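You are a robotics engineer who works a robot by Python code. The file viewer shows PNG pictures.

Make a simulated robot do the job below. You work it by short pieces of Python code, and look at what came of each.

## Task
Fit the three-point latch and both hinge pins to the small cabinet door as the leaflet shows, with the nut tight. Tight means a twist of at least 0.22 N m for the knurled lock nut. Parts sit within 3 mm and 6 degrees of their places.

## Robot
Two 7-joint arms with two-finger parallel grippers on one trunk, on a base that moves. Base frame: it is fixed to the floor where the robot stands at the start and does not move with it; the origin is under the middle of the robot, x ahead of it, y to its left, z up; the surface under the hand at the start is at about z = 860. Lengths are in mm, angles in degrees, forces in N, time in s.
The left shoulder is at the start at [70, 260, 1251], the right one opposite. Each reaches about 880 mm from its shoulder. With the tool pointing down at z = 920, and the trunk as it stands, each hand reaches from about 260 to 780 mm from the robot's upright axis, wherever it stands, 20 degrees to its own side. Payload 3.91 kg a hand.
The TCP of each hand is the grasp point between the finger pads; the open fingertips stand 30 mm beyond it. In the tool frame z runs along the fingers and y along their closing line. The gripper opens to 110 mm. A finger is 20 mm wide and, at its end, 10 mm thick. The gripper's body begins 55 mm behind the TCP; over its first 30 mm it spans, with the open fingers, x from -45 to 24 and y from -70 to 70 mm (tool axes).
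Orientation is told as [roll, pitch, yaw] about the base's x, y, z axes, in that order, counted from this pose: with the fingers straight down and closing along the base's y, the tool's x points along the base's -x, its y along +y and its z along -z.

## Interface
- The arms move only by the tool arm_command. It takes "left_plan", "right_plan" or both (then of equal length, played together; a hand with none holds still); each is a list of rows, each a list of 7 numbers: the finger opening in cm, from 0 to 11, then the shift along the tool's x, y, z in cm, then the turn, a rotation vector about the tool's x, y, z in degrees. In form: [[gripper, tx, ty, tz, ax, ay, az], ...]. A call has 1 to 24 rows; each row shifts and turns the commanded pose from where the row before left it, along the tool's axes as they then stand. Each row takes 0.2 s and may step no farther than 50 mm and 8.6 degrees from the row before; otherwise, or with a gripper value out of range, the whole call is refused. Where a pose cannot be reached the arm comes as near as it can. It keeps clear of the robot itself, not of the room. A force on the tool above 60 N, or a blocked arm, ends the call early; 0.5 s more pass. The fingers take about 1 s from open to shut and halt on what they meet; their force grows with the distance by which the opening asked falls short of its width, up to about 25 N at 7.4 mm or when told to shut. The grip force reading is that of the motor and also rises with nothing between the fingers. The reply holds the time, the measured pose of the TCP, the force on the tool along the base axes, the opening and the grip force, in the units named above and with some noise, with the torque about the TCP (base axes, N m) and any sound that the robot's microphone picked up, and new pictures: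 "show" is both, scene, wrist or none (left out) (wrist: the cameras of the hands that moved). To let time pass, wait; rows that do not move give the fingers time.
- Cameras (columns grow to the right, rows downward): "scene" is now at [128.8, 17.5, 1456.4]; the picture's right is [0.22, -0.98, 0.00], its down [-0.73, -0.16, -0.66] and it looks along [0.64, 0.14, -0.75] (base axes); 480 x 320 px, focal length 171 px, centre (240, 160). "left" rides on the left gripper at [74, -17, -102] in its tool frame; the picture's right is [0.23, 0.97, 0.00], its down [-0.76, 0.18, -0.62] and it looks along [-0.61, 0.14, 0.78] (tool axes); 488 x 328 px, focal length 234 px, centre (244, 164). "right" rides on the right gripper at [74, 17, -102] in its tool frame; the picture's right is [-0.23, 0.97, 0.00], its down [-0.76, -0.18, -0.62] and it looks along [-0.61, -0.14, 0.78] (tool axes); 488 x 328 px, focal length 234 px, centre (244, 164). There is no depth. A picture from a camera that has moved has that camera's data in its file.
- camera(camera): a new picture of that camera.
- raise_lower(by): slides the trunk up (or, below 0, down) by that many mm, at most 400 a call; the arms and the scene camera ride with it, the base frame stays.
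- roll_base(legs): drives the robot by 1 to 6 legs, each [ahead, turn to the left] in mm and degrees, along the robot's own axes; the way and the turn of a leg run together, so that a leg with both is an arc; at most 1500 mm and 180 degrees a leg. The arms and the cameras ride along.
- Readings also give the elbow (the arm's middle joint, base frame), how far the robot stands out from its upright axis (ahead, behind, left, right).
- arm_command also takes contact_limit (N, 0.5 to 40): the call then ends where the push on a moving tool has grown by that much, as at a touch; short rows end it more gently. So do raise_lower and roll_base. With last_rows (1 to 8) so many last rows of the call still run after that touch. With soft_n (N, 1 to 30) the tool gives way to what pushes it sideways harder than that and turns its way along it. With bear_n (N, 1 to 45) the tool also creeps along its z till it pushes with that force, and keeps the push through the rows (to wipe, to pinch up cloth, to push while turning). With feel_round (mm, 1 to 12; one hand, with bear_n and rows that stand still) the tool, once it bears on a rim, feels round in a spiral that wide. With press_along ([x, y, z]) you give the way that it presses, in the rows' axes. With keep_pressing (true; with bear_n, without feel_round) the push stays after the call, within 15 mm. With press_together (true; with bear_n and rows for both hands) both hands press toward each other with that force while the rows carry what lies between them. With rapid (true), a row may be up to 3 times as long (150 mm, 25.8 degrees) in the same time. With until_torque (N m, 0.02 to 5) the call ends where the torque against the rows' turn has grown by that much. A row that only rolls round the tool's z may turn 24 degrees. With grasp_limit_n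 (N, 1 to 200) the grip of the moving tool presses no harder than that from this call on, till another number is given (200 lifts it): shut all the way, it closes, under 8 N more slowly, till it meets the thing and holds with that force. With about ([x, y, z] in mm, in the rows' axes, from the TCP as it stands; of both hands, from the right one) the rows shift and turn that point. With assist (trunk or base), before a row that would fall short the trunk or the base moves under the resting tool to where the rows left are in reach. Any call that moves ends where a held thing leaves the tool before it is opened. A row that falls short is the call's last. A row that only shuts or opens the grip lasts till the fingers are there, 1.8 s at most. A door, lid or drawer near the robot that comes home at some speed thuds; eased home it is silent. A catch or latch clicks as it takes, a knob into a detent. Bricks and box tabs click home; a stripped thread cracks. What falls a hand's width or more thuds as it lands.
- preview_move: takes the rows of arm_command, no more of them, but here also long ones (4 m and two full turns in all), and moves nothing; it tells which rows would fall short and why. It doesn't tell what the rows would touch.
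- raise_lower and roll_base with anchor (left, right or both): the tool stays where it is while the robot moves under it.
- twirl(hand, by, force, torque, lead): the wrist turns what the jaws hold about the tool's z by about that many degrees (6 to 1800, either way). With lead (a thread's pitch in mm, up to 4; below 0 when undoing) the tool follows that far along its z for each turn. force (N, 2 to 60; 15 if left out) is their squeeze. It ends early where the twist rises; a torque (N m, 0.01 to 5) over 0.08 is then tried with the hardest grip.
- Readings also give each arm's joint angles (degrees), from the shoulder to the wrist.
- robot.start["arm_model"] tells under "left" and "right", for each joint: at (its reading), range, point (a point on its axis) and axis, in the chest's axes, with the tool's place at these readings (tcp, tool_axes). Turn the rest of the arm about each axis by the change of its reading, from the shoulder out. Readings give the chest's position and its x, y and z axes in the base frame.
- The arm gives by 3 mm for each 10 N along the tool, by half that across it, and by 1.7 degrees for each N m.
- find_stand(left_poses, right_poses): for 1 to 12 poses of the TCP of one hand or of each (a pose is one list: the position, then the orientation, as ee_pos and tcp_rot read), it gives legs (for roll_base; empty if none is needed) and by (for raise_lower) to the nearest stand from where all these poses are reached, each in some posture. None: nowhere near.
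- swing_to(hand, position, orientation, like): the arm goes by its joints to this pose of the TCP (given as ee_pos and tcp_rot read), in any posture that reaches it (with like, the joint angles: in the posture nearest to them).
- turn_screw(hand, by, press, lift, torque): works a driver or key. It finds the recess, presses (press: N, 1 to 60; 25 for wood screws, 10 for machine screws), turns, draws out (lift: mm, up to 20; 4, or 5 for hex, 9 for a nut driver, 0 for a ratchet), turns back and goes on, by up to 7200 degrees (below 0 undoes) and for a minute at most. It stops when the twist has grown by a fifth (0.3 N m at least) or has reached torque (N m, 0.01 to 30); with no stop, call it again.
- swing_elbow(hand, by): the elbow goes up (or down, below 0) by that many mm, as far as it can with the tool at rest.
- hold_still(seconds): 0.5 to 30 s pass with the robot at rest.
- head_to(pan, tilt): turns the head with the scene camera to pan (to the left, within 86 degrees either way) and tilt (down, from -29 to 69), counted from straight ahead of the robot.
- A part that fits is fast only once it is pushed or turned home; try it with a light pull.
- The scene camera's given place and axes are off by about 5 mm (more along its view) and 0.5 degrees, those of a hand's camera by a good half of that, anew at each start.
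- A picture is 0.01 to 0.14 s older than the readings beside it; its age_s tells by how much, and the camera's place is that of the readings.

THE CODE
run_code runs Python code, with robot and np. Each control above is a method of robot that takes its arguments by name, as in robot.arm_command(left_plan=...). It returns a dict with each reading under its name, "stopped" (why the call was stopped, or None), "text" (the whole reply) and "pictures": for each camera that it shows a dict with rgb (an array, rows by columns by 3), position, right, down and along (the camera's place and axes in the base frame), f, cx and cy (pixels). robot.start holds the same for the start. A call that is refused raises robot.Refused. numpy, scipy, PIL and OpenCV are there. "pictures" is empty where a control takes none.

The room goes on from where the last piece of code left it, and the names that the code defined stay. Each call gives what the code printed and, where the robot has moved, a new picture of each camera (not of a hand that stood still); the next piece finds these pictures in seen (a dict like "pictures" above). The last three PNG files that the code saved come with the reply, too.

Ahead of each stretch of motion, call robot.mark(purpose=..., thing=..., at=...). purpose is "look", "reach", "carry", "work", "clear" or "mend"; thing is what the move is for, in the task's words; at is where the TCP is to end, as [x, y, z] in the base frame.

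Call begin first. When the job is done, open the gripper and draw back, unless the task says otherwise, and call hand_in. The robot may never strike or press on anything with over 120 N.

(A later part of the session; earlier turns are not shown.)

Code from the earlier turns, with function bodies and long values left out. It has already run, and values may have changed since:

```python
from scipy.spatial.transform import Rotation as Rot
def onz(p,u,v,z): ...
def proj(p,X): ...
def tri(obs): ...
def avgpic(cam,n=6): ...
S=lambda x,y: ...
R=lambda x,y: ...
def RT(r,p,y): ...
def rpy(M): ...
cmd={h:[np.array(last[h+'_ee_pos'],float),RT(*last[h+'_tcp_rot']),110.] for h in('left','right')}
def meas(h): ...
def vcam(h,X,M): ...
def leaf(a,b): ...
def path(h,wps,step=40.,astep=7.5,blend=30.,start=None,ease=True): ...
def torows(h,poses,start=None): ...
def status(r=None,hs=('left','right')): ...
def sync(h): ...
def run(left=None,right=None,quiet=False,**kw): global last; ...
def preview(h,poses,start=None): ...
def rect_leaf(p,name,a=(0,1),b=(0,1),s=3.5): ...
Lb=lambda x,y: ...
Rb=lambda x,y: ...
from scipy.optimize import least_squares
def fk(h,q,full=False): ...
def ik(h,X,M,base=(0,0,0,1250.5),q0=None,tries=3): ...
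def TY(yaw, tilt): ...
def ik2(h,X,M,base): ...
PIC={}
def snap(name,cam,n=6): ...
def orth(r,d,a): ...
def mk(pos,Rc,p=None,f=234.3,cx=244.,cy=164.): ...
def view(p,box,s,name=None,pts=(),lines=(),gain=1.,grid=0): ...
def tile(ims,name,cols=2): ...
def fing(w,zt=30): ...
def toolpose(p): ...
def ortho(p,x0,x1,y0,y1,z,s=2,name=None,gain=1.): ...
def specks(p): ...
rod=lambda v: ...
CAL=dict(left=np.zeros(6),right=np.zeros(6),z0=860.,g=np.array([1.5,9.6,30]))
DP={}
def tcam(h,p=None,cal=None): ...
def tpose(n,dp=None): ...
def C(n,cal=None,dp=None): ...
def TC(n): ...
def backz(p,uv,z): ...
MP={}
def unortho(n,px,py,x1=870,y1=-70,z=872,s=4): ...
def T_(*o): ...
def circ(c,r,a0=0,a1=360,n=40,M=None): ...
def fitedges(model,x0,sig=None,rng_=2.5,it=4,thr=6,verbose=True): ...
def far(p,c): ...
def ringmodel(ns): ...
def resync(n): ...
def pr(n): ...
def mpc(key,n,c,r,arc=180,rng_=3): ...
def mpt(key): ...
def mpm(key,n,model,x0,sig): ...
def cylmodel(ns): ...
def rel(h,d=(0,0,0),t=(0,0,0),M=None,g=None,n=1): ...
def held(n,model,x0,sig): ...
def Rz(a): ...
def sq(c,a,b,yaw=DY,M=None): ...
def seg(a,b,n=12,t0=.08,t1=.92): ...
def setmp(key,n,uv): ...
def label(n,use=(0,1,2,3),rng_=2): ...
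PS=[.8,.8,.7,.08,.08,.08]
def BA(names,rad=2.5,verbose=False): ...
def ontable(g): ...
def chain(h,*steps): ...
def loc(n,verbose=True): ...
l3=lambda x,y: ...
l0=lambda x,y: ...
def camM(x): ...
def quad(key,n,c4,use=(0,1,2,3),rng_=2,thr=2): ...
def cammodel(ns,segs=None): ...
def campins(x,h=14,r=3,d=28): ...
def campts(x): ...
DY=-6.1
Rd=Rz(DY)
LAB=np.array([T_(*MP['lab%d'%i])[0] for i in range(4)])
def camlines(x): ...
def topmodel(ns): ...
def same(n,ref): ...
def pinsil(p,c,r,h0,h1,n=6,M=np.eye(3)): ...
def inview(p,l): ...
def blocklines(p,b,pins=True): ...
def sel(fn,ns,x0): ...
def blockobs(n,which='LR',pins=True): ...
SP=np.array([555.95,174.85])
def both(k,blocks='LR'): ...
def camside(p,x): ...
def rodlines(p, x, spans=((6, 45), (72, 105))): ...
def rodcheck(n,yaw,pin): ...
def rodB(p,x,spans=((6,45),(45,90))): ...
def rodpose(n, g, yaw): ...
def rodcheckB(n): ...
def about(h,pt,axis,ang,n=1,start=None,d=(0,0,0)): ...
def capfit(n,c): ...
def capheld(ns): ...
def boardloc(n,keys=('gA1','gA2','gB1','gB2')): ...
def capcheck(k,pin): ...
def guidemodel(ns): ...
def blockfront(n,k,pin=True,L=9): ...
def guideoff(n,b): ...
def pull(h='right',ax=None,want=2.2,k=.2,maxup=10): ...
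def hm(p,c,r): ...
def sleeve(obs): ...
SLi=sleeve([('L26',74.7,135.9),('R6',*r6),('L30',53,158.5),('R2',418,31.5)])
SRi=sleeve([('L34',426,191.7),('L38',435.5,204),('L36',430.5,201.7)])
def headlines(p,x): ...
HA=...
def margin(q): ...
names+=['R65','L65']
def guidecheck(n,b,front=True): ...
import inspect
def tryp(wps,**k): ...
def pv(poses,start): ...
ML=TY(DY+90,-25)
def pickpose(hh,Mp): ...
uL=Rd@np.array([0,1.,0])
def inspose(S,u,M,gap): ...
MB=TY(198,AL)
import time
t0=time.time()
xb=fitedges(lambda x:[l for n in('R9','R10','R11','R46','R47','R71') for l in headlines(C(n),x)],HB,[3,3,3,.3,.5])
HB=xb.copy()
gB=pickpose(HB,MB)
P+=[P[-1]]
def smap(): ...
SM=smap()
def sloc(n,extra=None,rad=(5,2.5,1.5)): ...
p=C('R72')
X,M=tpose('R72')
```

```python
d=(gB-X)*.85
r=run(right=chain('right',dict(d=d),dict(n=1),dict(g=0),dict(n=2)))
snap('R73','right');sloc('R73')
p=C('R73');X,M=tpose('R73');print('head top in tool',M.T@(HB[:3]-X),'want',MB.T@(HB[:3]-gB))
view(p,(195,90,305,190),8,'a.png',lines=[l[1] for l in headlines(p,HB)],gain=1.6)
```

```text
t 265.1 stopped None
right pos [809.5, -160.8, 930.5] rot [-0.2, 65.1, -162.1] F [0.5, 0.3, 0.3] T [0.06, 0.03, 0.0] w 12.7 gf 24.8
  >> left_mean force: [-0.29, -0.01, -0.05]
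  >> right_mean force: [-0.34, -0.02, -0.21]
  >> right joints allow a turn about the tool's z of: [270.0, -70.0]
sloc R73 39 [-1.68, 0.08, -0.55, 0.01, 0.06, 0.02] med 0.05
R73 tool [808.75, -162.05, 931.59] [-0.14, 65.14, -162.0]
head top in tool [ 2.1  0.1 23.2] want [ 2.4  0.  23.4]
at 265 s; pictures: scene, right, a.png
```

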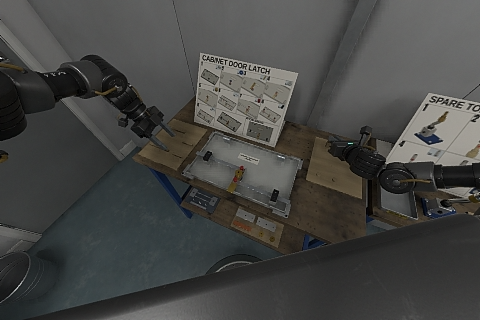

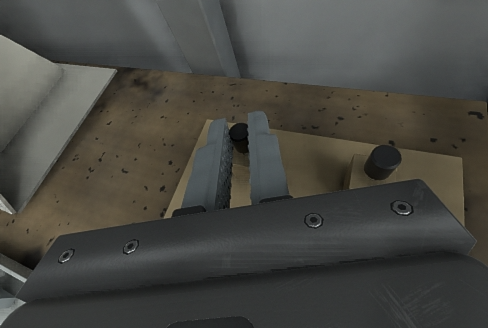

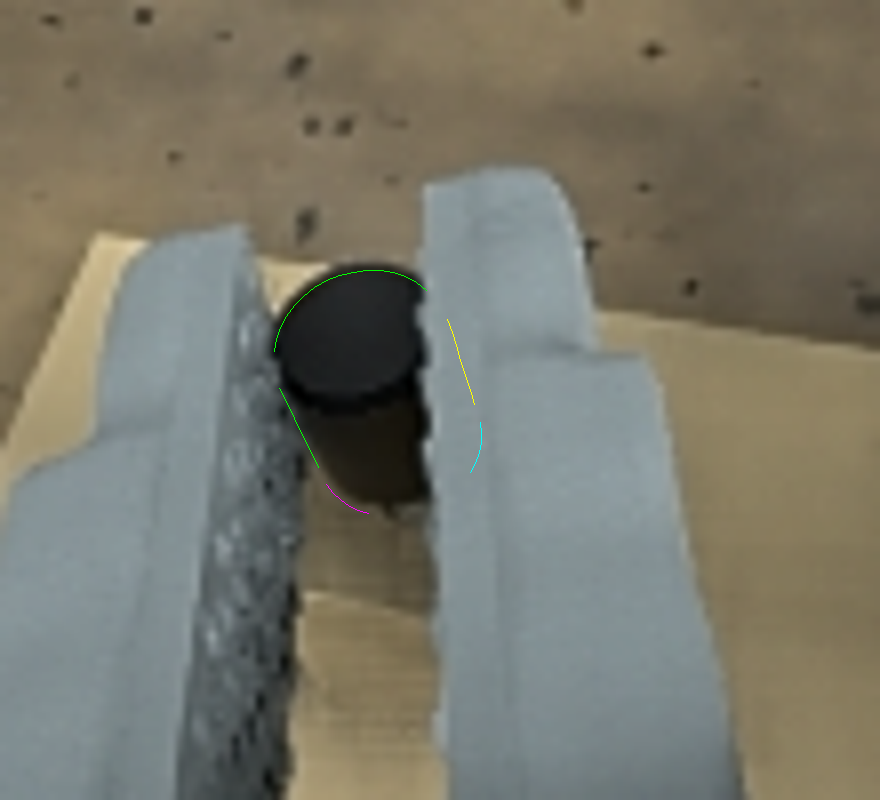

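```python
hov=inspose(SLi,uL,ML,52)
robot.mark(purpose='carry',thing='first hinge pin',at=[float(v) for v in hov])
r=run(right=chain('right',dict(d=(0,0,3)),dict(d=(0,0,42),n=7)),soft_n=1.5)
print(r['text'][:600])
snap('R74','right');sloc('R74')
tile([view(C(n),(205,100,285,180),9,gain=1.8) for n in('R73','R74')],'a.png')
```

```text
t 267.3 stopped None
right pos [809.3, -161.5, 975.5] rot [-0.2, 65.2, -162.1] F [-0.3, -0.4, -0.2] T [-0.02, 0.0, -0.04] w 12.6 gf 25.0
  >> right joints allow a turn about the tool's z of: [270.0, -70.0]
t: 267.3
left_ee_pos: [586.6, 482.8, 967.4]
left_tcp_rot: [0.4, -27.0, -85.1]
left_wrist_force: [-0.3, 0.2, -0.4]
left_torque: [0.02, 0.0, -0.01]
left_grip_width: 60.1
left_grasp_force: 0.1
left_joint angles: [97.5, 18.2, -121.9, 60.0, -54.3, 45.4, 26.9]
left_elbow: [331.3, 542.0, 1278.0]
right_ee_pos: [809.3, -161.5, 975.5]
right_tcp_rot: [-0.2, 65.2, -162.1]
right_wrist_force: [-0.3, -0.4, -0.2]
right_torque: [-0.02, 0.0, -0.04]
right_grip_width: 12.6
right_grasp_force: 25.0
right_joint angles: [65.3, 82.7, -108.5, 122.8, 26.0, -48.0, -99.5]
right_elbow: [553.5, -463.3, 1206.5]
right joints 
sloc R74 29 [-1.37, 0.72, -1.1, -0.05, 0.04, 0.1] med 0.06
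R74 tool [808.24, -162.11, 976.51] [-0.17, 65.18, -162.02]
at 267 s; pictures: scene, right, a.png
```

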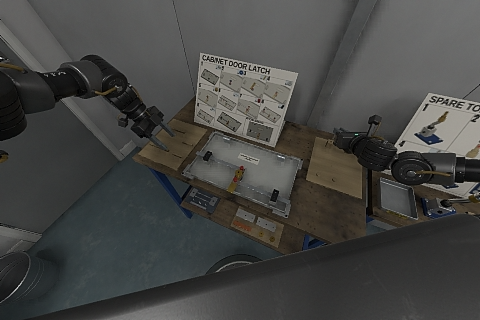

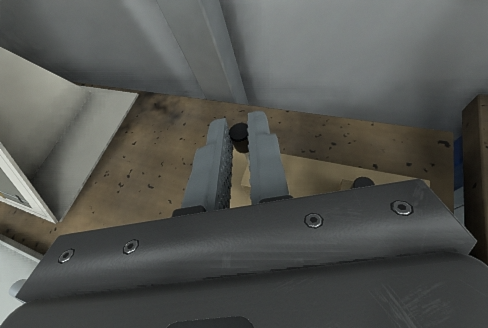

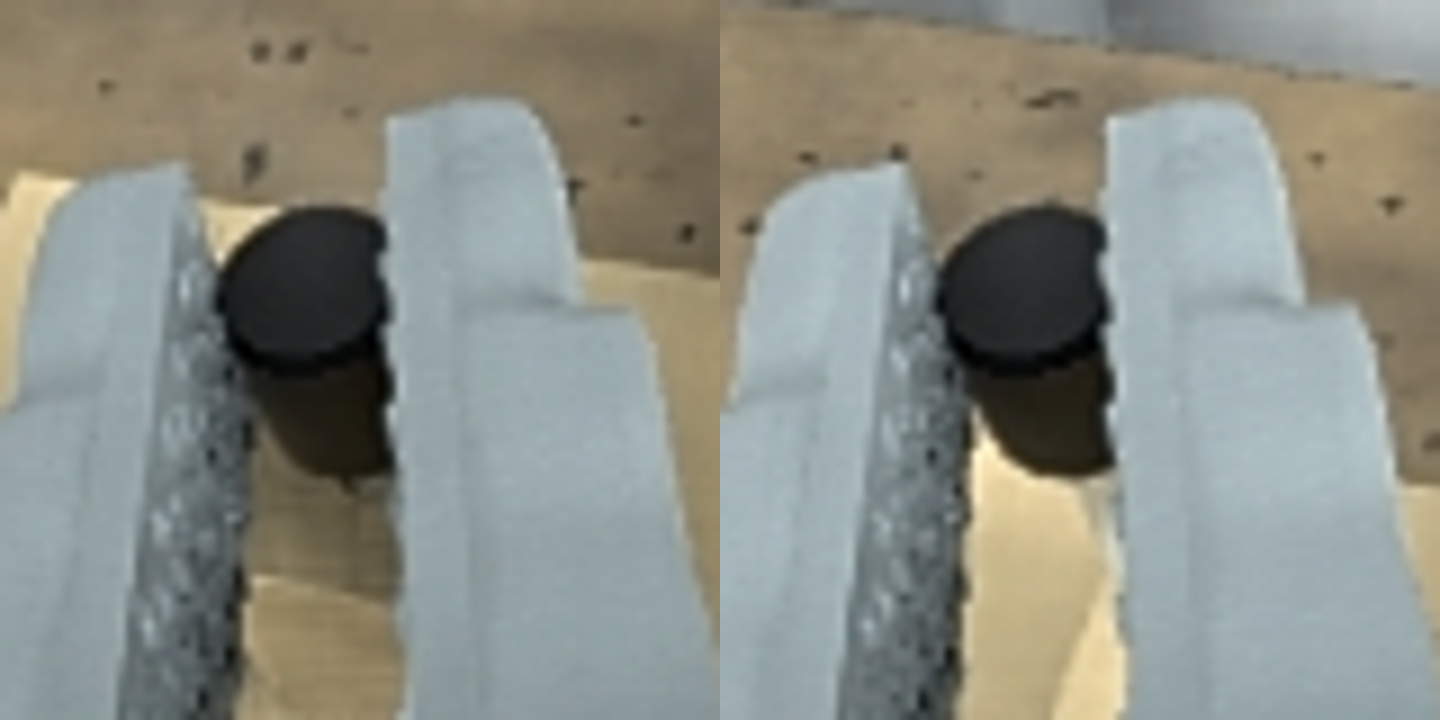

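```python
def inhand(n,H):
    p=C(n);X,M=tpose(n);tip=np.array([H[0],H[1],869.5])
    def m(x):
        c=np.array([x[0],x[1],H[2]]);a=far(p,c);ax=(c-tip)/np.linalg.norm(c-tip)
        return [(p,circ(c-ax*.5,H[3]-.3,a-15,a+60,12)),(p,circ(c-ax*H[4],H[3],a+110,a+175,8))]
    x=fitedges(m,H[:2],[2,2]);top=np.array([*x,H[2]])
    print('shift',top-H[:3])
    return M.T@(top-X),M.T@(tip-X),view(p,(205,100,285,180),9,gain=1.8,lines=[l[1] for l in m(x)])
top_t,tip_t,im=inhand('R73',HB);im.save('a.png')
a_t=(tip_t-top_t)/np.linalg.norm(tip_t-top_t);print(top_t,tip_t,np.degrees(np.arctan2(a_t[2],-a_t[0])),np.degrees(a_t[1]))
def align(M,a_t,u):
    a=M@a_t;v=np.cross(a,u);return Rot.from_rotvec(v/np.linalg.norm(v)*np.arcsin(np.linalg.norm(v))).as_matrix()@M
MLa=align(ML,a_t,uL);print(rpy(MLa))
def tippose(S,u,M,gap): return np.array(S[:3])-u*gap-M@tip_t
hov=tippose(SLi,uL,MLa,12)+[0,0,7];print(hov)
resync('R74')
P=path('right',[((795,-150,1000),TY(195,60),None),((740,-20,1020),TY(150,20),None),((708,135,975),TY(100,-15),None),(hov+[0,0,14]-uL*8,MLa,None),(hov,MLa,None)],step=45);P+=[P[-1]]*2
print(len(P));print(pv(P[::2]+[P[-1]],None))
```

```text
fit [830.61, -155.0] n 19 / 20 med px 0.16
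shift [1.  0.3 0. ]
[ 2.5  0.1 24.1] [-47.1   0.1  46. ] 23.785965624628037 0.024096188126050862
[ -0.  -23.8  83.9]
[710.3 194.6 917.2]
23
every row is in reach
at 267 s; pictures: scene, a.png
```

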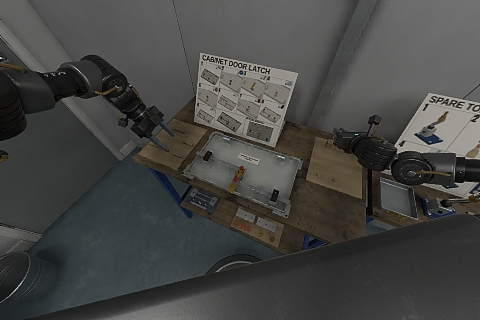

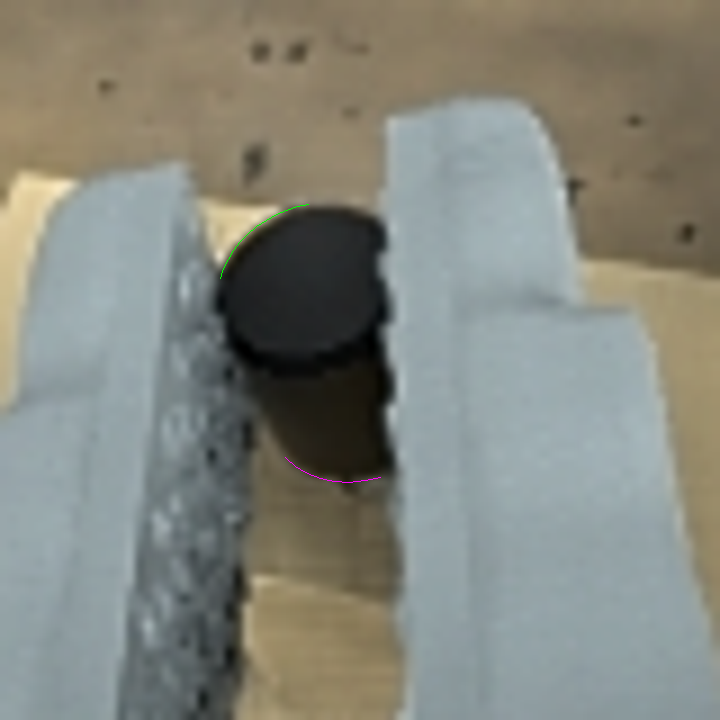

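```python
MLa=TY(DY+90,-24.5);hov=inspose(SLi,uL,MLa,50)+[0,0,5]
P=path('right',[((795,-150,1000),TY(195,60),None),((740,-20,1020),TY(150,20),None),((708,135,975),TY(100,-15),None),(hov+[0,0,14]-uL*8,MLa,None),(hov,MLa,None)],step=45);P+=[P[-1]]*2
r=run(right=P)
snap('R75','right');snap('L75','left');same('L75','L65');pr('R75');print(hov)
X,M=tpose('R75')
view(C('R75'),(0,0,488,328),2.5,'a.png',pts=[SLi[:3],*LAB],gain=1.2)
view(C('L75'),(240,150,320,215),12,'b.png',pts=[SLi[:3],X+M@tip_t],gain=1.2)
```

```text
t 272.6 stopped None
right pos [711.8, 195.3, 914.8] rot [-0.2, -24.8, 84.2] F [-0.4, 0.5, 0.1] T [0.02, 0.06, 0.0] w 12.6 gf 24.9
  >> left_mean force: [-0.22, 0.0, -0.16]
  >> right_mean force: [0.03, 0.19, 0.05]
  >> right joints allow a turn about the tool's z of: [80.0, -280.0]
R75 tool [710.69, 195.69, 917.71] [-0.05, -24.8, 84.13]
[710.2 195.  914.4]
at 273 s; pictures: scene, right, a.png, b.png
```

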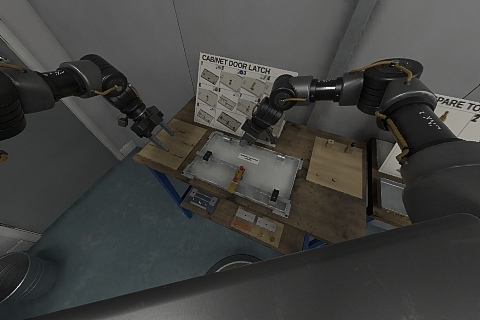

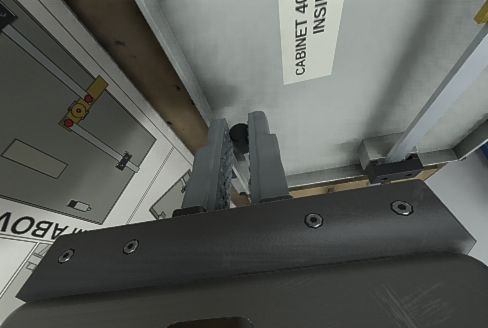

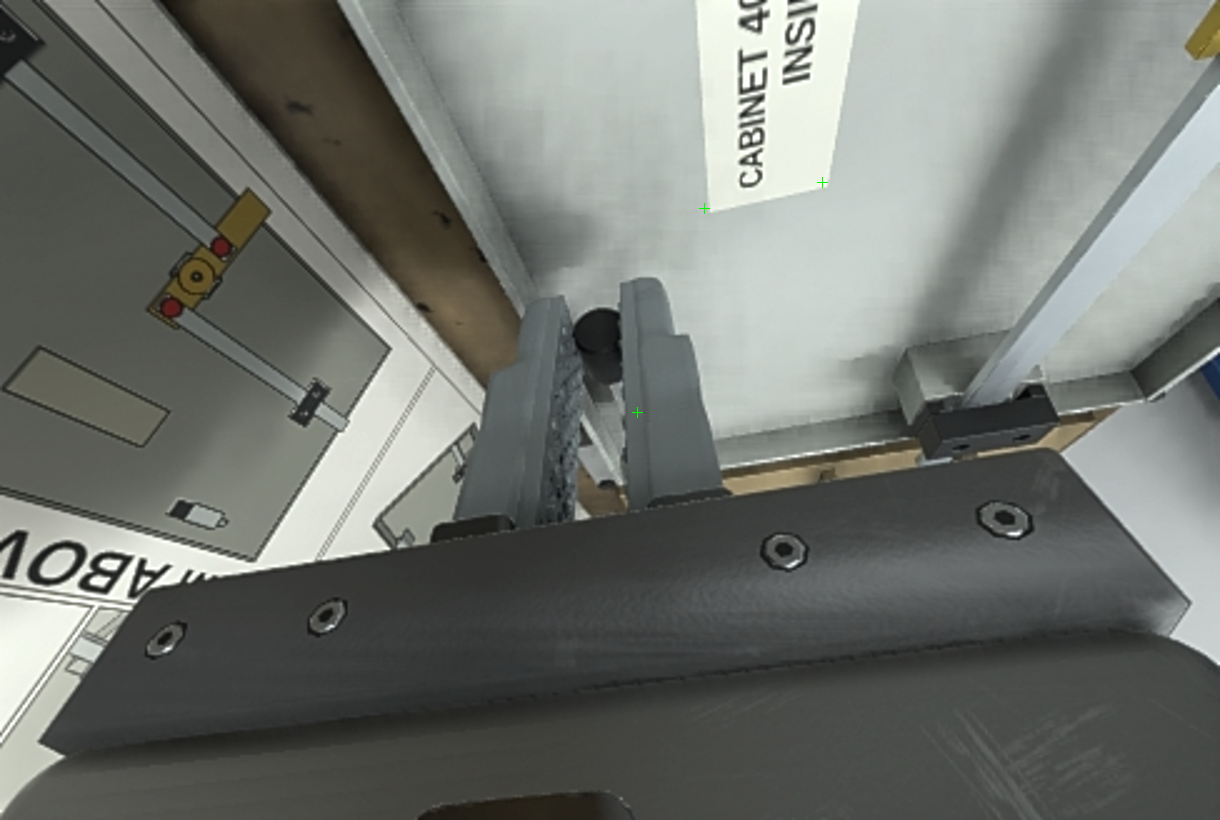

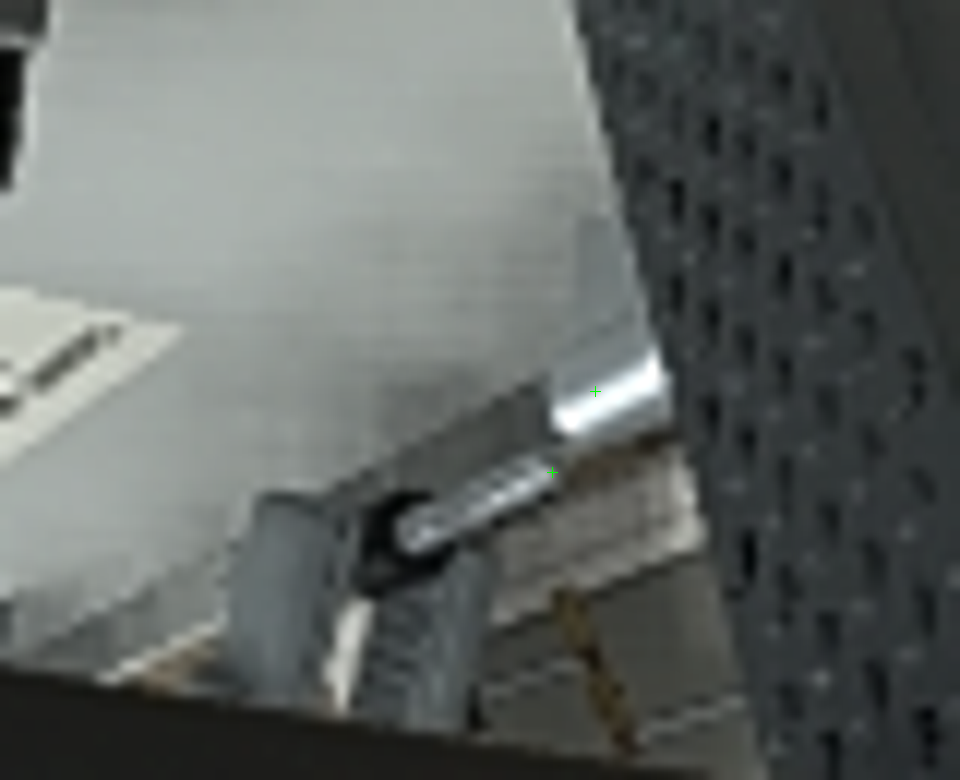

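```python
LM={}
for k,v in MP.items():
    o=[y for y in v if y[0] in names]
    if len(o)>1: LM[k]=T_(*o)[0]
for n in('R75','L75'):
    p=C(n);print(n,[(k,np.round(X_,1).tolist(),np.round(proj(p,X_),1).tolist(),len(MP[k])) for k,X_ in LM.items() if inview(p,X_)])
print(LAB)
print([ (k,[y for y in v if y[0]=='L65']) for k,v in MP.items() if any(y[0]=='L65' for y in v)])
view(C('L75'),(0,0,488,328),2.5,'a.png',pts=list(LM.values())+list(SM),gain=1.2)
view(C('R75'),(200,130,300,215),10,'b.png',pts=list(LM.values()),gain=1.6)
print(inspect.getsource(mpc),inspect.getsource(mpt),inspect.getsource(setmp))
```

```text
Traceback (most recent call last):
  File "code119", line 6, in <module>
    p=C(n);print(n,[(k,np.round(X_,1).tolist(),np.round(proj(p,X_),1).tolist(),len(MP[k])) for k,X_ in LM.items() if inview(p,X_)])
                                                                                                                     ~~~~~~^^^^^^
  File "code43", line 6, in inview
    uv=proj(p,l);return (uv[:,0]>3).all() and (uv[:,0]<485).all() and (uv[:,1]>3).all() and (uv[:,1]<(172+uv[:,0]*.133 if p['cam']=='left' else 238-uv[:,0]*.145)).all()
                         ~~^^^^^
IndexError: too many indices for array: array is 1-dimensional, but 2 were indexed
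at 273 s; pictures: none, as the robot has not moved
```

```python
for n in('R75','L75'):
    p=C(n);print(n,[(k,np.round(X_,1).tolist(),np.round(proj(p,X_),1).tolist(),len(MP[k])) for k,X_ in LM.items() if inview(p,X_[None])])
print(LAB)
print([ (k,[y for y in v if y[0]=='L65']) for k,v in MP.items() if any(y[0]=='L65' for y in v)])
view(C('L75'),(0,0,488,328),2.5,'a.png',pts=list(LM.values())+list(SM),gain=1.2)
view(C('R75'),(200,130,300,215),10,'b.png',pts=list(LM.values()),gain=1.6)
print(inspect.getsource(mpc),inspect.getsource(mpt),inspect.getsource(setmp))
```

```text
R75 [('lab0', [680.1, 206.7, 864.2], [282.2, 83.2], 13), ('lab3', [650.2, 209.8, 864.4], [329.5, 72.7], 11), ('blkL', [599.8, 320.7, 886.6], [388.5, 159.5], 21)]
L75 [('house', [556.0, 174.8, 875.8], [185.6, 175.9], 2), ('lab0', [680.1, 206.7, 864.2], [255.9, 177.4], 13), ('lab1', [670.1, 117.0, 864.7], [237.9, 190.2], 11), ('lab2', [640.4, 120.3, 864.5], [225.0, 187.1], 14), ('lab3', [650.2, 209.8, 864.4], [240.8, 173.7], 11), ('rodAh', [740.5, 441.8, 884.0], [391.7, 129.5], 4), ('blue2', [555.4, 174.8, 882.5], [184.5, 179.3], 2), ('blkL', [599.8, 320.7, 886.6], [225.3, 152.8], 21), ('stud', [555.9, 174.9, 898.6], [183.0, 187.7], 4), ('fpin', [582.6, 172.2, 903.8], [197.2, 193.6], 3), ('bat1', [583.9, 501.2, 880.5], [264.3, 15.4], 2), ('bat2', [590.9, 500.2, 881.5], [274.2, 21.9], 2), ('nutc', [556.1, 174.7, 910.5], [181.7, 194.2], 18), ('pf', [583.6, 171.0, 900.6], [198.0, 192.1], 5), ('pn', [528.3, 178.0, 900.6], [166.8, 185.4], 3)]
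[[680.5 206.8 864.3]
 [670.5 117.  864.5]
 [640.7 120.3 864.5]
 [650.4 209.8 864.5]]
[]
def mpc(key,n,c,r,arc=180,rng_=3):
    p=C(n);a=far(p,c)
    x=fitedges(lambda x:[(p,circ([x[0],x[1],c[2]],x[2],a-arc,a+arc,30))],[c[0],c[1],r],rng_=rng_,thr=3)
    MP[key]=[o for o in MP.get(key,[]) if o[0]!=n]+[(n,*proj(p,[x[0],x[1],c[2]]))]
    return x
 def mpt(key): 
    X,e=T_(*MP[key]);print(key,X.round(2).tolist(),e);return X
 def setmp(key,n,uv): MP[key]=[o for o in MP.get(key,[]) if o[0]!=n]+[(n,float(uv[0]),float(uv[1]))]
at 273 s; pictures: a.png, b.png
```

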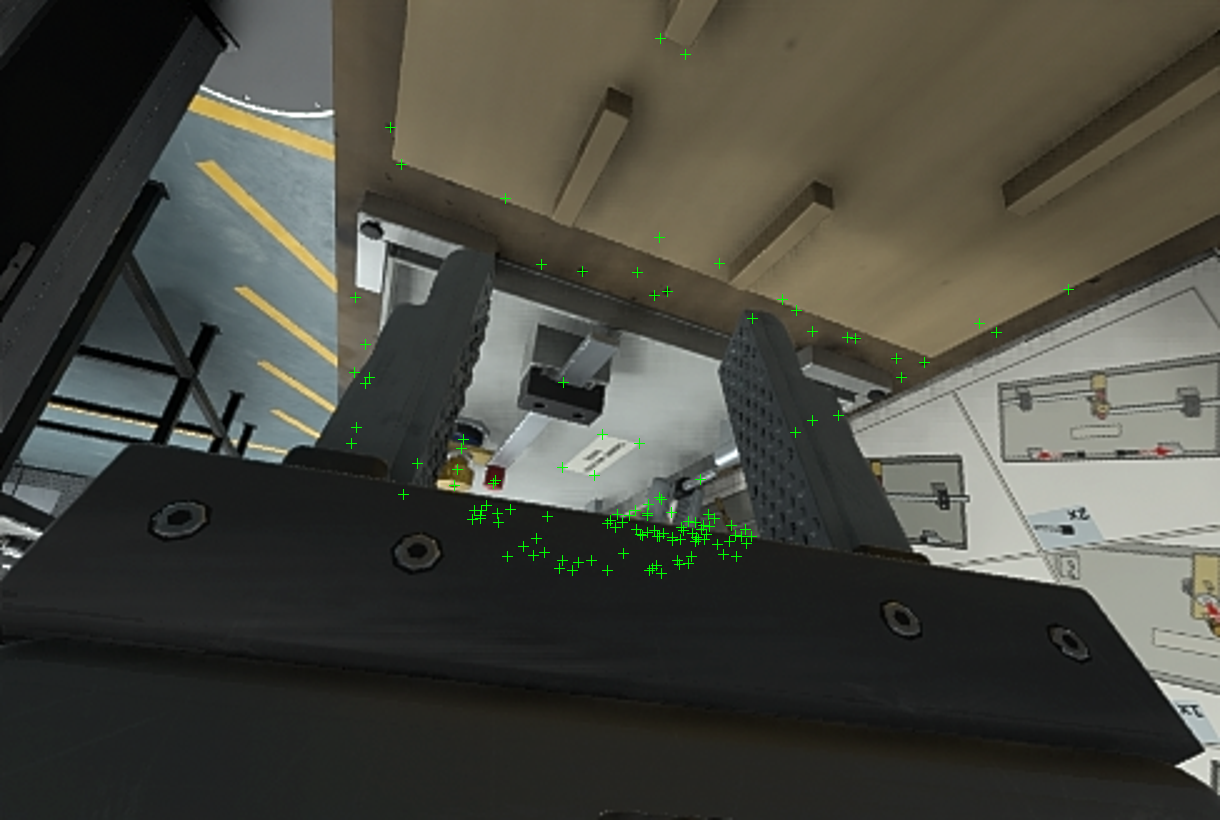

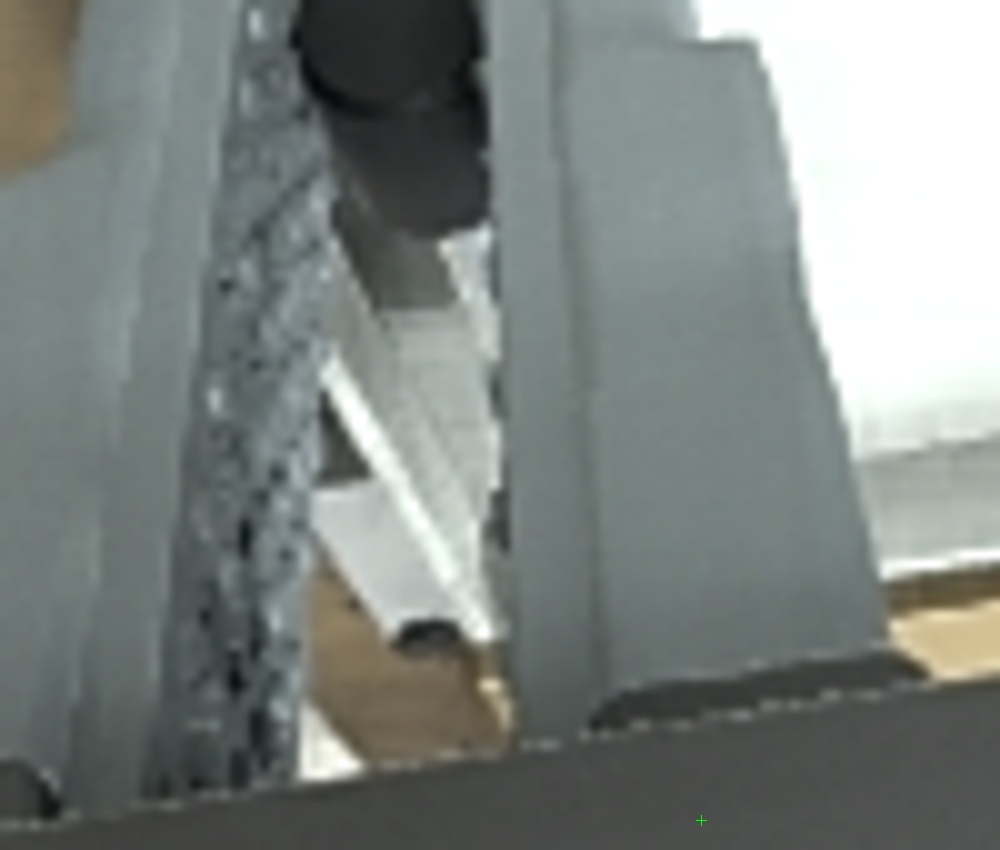

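```python
print(PS)
def D(x,y,z): return np.array([SP[0],SP[1],0])+Rd@np.array([x,y,z],float)
print([ (Rd.T@(l-[SP[0],SP[1],0])).round(2) for l in [LM['lab%d'%i] for i in range(4)]], Rd.T@(LM['blkL']-[SP[0],SP[1],0]))
def rimlines(x=(172.5,175,879,865)):
    return [seg(D(x[0],-150,x[2]),D(x[0],150,x[2]),30),seg(D(x[1],-150,x[2]),D(x[1],150,x[2]),30),seg(D(x[0],-150,x[3]),D(x[0],150,x[3]),30)]
c=[]
for n in names:
    p=C(n);k=sum(inview(p,X_[None]) and np.dot(X_-p['position'],p['along'])>50 for X_ in rimlines()[0])
    if k>8:c.append((n,k,round(np.linalg.norm(p['position']-SLi[:3])),bool(inview(p,SLi[None,:3])),round(np.linalg.norm(p['position']-SRi[:3])),bool(inview(p,SRi[None,:3]))))
print(c)
view(C('R75'),(100,0,400,215),4.5,'b.png',lines=[l[13:] for l in rimlines()],gain=1.3)
```

```text
[0.8, 0.8, 0.7, 0.08, 0.08, 0.08]
[array([120.1,  44.8, 864.2]), array([119.6, -45.4, 864.7]), array([ 89.8, -45.2, 864.5]), array([ 90. ,  44.7, 864.4])] [ 28.1 149.7 886.6]
[('L0', np.int64(30), 462, True, 476, True), ('R0', np.int64(15), 682, False, 534, True), ('R2', np.int64(30), 507, True, 424, False), ('R6', np.int64(23), 312, True, 257, False), ('R7', np.int64(11), 284, False, 220, False), ('R9', np.int64(18), 493, False, 325, True), ('L11', np.int64(30), 275, True, 450, True), ('R17', np.int64(9), 467, False, 282, True), ('L26', np.int64(12), 225, True, 212, False), ('L28', np.int64(11), 219, True, 199, False), ('L29', np.int64(10), 214, True, 196, False), ('R64', np.int64(9), 458, False, 287, True), ('L65', np.int64(25), 385, True, 575, False)]
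at 273 s; pictures: b.png
```

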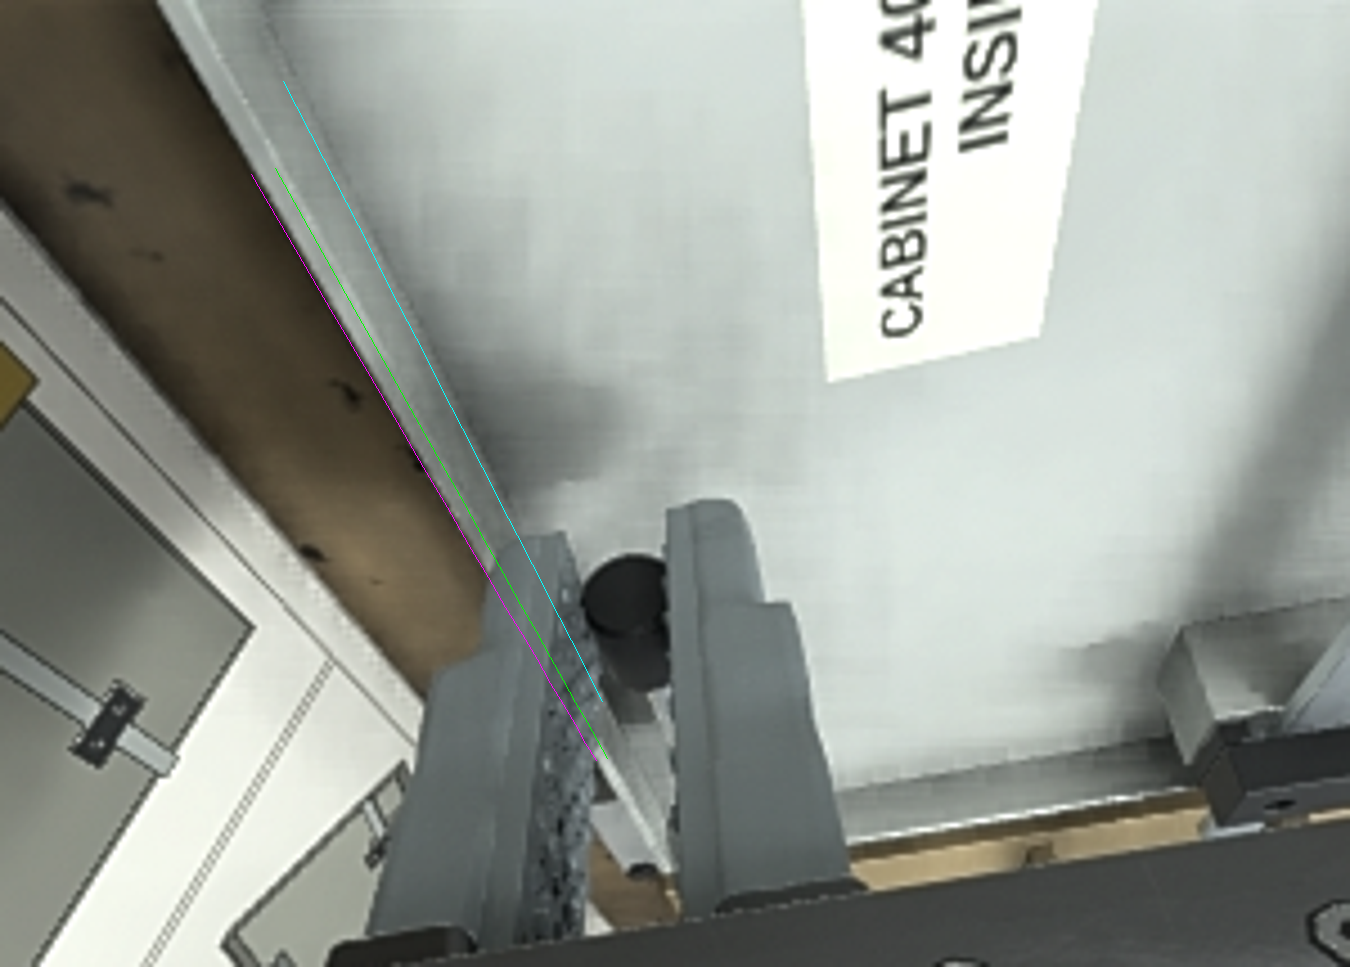

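```python
LB=np.array([D(119.9,44.75,864.4),D(119.9,-45.25,864.4),D(89.9,-45.25,864.4),D(89.9,44.75,864.4)])
def vis(p,L):
    return np.array([X_ for X_ in L if inview(p,X_[None]) and np.dot(X_-p['position'],p['along'])>30])
def labm(x,ns):
    c=np.array([D(x[0]+sx*x[3]/2-sy*x[4]/2*np.radians(x[5]),x[1]+sy*x[4]/2+sx*x[3]/2*np.radians(x[5]),x[2]) for sx,sy in((1,1),(1,-1),(-1,-1),(-1,1))])
    return c,[(C(n),L) for n in ns for i in range(4) for L in [seg(c[i],c[(i+1)%4],24 if i%2==0 else 12)]]
ns=[n for n in names if all(any(y[0]==n for y in MP['lab%d'%i]) for i in range(4))];print(ns)
xl=fitedges(lambda x:labm(x,ns)[1],[104.9,-.25,864.4,30,90,0],[2,2,2,1,1,1],thr=2);LB=labm(xl,[])[0]
# rim outer top edge, from the earlier pictures
def rim(x,y0,y1,n=25): return seg(D(x[0]-y0*np.radians(x[2]),y0,x[1]),D(x[0]-y1*np.radians(x[2]),y1,x[1]),n,0,1)
tile([view(C(n),(0,0,488,260),1.6,lines=[rim([175,879,0],-150,150),np.r_[LB,LB[:1]]],pts=[SLi[:3],SRi[:3]],gain=1.2) for n in('R6','R9','L11','L26','R17','R64')],'a.png')
```

```text
['L0', 'R6', 'R7', 'R8']
fit [104.84, -0.29, 864.46, 29.99, 89.94, -0.1] n 288 / 288 med px 0.1
at 273 s; pictures: a.png
```

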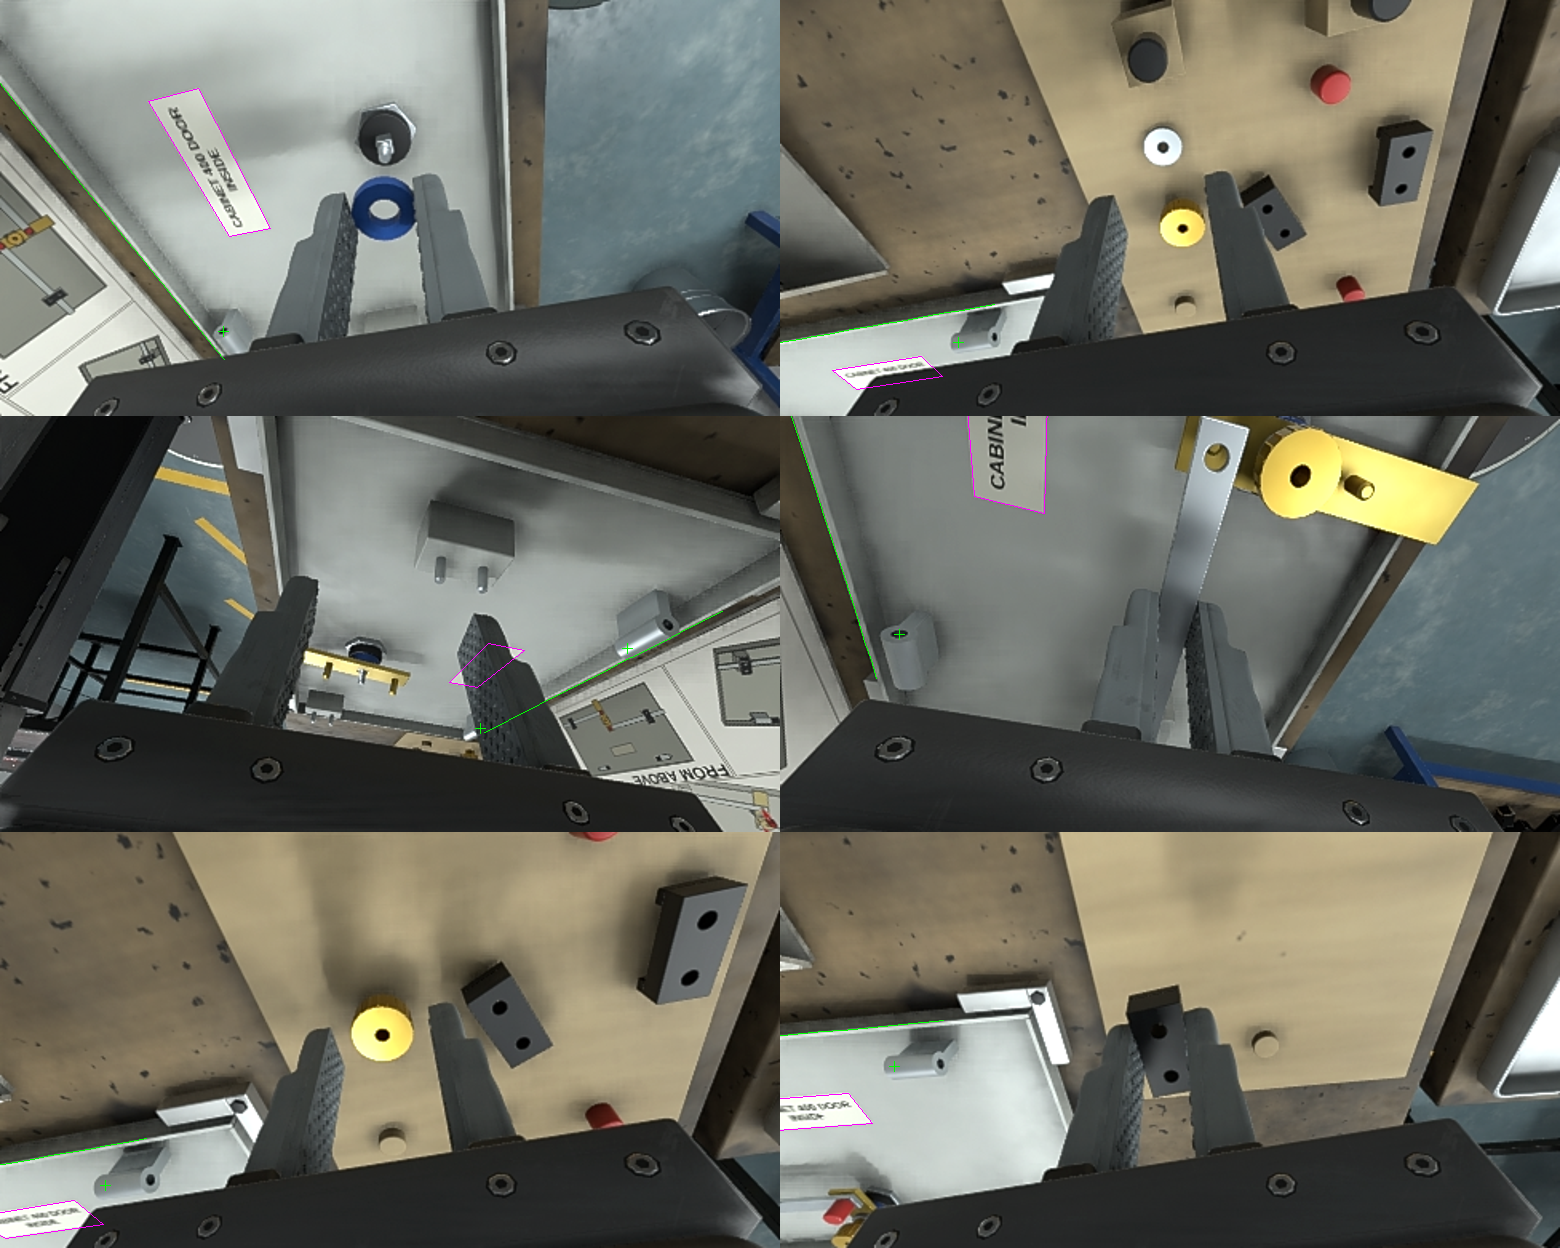

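```python
rs={'R6':(-70,140),'L11':(10,90),'L26':(35,140),'L28':(40,140),'L29':(45,140),'R64':(-140,-65),'R17':(-140,-65),'R9':(-140,20),'R7':(-30,60)}
xr=fitedges(lambda x:[(C(n),vis(C(n),rim(x,*v))) for n,v in rs.items()],[175,879,0],[2,2,.5],rng_=1.5)
SL2=fitedges(lambda x:[l for n in('L26','L28','L29','R6') for l in hm(C(n),x[:3],x[3])]+hm(C('L11'),x[:3]+30*uL,x[3]),SLi,rng_=1.5)
dc=lambda X_:Rd.T@(np.array(X_[:3])-[SP[0],SP[1],0])
print(dc(SL2).round(2).tolist())
def doorloc(n,yr,edges):
    def m(d):
        p=C(n,None,{n:np.zeros(6)});X,M=tpose(n,{n:np.zeros(6)})
        inv=lambda L:(L-X-d[:3])@rod(d[3:])+X
        return [(p,inv(L)) for L in Ls]
    p=C(n);Ls=[vis(p,seg(LB[i],LB[(i+1)%4],40 if i%2==0 else 14)) for i in edges]+[vis(p,rim(xr,*y)) for y in yr];Ls=[L for L in Ls if len(L)>2]
    DP[n]=fitedges(m,DP.get(n,np.zeros(6)),[2,2,2,.05,.05,.05],rng_=3.5,it=5,thr=2);pr(n)
    X,M=tpose(n);print('tool door',dc(X).round(2).tolist(),'top',dc(X+M@top_t).round(2).tolist(),'tip',dc(X+M@tip_t).round(2).tolist())
    return Ls
Ls=doorloc('R75',[(-45,45)],(0,2,3))
view(C('R75'),(100,0,430,215),4.5,'b.png',lines=Ls,pts=list(SM),gain=1.3)
X,M=tpose('R75');p=C('L75')
Mu=np.c_[Rd[:,0],-Rd[:,2],uL]
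def cyl(p,a,b,r,n=8):
    ax=(b-a)/np.linalg.norm(b-a);t=np.cross(ax,a-p['position']);t/=np.linalg.norm(t);return [seg(a+s*r*t,b+s*r*t,n,0,1) for s in(-1,1)]
view(p,(240,150,320,215),12,'a.png',lines=cyl(p,X+M@(top_t+a_t*16),X+M@tip_t,3)+cyl(p,SL2[:3],SL2[:3]+30*uL,7)+[np.r_[LB,LB[:1]]],gain=1.2)
```

```text
Traceback (most recent call last):
  File "code123", line 2, in <module>
    xr=fitedges(lambda x:[(C(n),vis(C(n),rim(x,*v))) for n,v in rs.items()],[175,879,0],[2,2,.5],rng_=1.5)
  File "code15", line 32, in fitedges
    s=least_squares(fr,x);x=s.x
  File "code15", line 31, in fr
    r=f(x);r[:nobs]=np.sign(r[:nobs])*np.sqrt(np.log1p(r[:nobs]**2));return r
  File "code15", line 28, in f
    def f(x): return np.r_[np.concatenate([((proj(p,Pl)-e)*nr).sum(1)[ok] for (p,Pl),(e,nr,ok) in zip(model(x),tg)])/.4,(x-x0)/sig]
                                             ~~~~~~~~~~^~
ValueError: operands could not be broadcast together with shapes (23,2) (22,2)
at 273 s; pictures: none, as the robot has not moved
```

```python
mk_={n:np.array([bool(inview(C(n),X_[None])) for X_ in rim([175,879,0],*v)]) for n,v in rs.items()}
xr=fitedges(lambda x:[(C(n),rim(x,*v)[mk_[n]]) for n,v in rs.items() if mk_[n].sum()>2],[175,879,0],[2,2,.5],rng_=1.5)
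SL2=fitedges(lambda x:[l for n in('L26','L28','L29','R6') for l in hm(C(n),x[:3],x[3])]+hm(C('L11'),x[:3]+30*uL,x[3]),SLi,rng_=1.5)
dc=lambda X_:Rd.T@(np.array(X_[:3])-[SP[0],SP[1],0])
print(dc(SL2).round(2).tolist())
def doorloc(n,yr,edges):
    def m(d):
        p=C(n,None,{n:np.zeros(6)});X,M=tpose(n,{n:np.zeros(6)})
        inv=lambda L:(L-X-d[:3])@rod(d[3:])+X
        return [(p,inv(L)) for L in Ls]
    p=C(n);Ls=[vis(p,seg(LB[i],LB[(i+1)%4],40 if i%2==0 else 14)) for i in edges]+[vis(p,rim(xr,*y)) for y in yr];Ls=[L for L in Ls if len(L)>2]
    DP[n]=fitedges(m,DP.get(n,np.zeros(6)),[2,2,2,.05,.05,.05],rng_=3.5,it=5,thr=2);pr(n)
    X,M=tpose(n);print('tool door',dc(X).round(2).tolist(),'top',dc(X+M@top_t).round(2).tolist(),'tip',dc(X+M@tip_t).round(2).tolist())
    return Ls
Ls=doorloc('R75',[(-45,45)],(0,2,3))
view(C('R75'),(100,0,430,215),4.5,'b.png',lines=Ls,pts=list(SM),gain=1.3)
X,M=tpose('R75');p=C('L75')
def cyl(p,a,b,r,n=8):
    ax=(b-a)/np.linalg.norm(b-a);t=np.cross(ax,a-p['position']);t/=np.linalg.norm(t);return [seg(a+s*r*t,b+s*r*t,n,0,1) for s in(-1,1)]
view(p,(240,150,320,215),12,'a.png',lines=cyl(p,X+M@(top_t+a_t*16),X+M@tip_t,3)+cyl(p,SL2[:3],SL2[:3]+30*uL,7)+[np.r_[LB,LB[:1]]],gain=1.2)
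```

```text
fit [174.9, 878.61, -0.15] n 216 / 216 med px 0.1
fit [717.83, 267.68, 887.1, 3.24] n 120 / 120 med px 0.12
[151.1, 109.51, 887.1]
fit [0.53, -0.82, -1.1, -0.0, -0.01, 0.0] n 76 / 76 med px 0.11
R75 tool [711.22, 194.87, 916.61] [-0.06, -24.8, 84.14]
tool door [152.26, 36.41, 916.61] top [152.15, 44.24, 893.63] tip [151.93, 98.47, 894.59]
at 273 s; pictures: b.png, a.png
```

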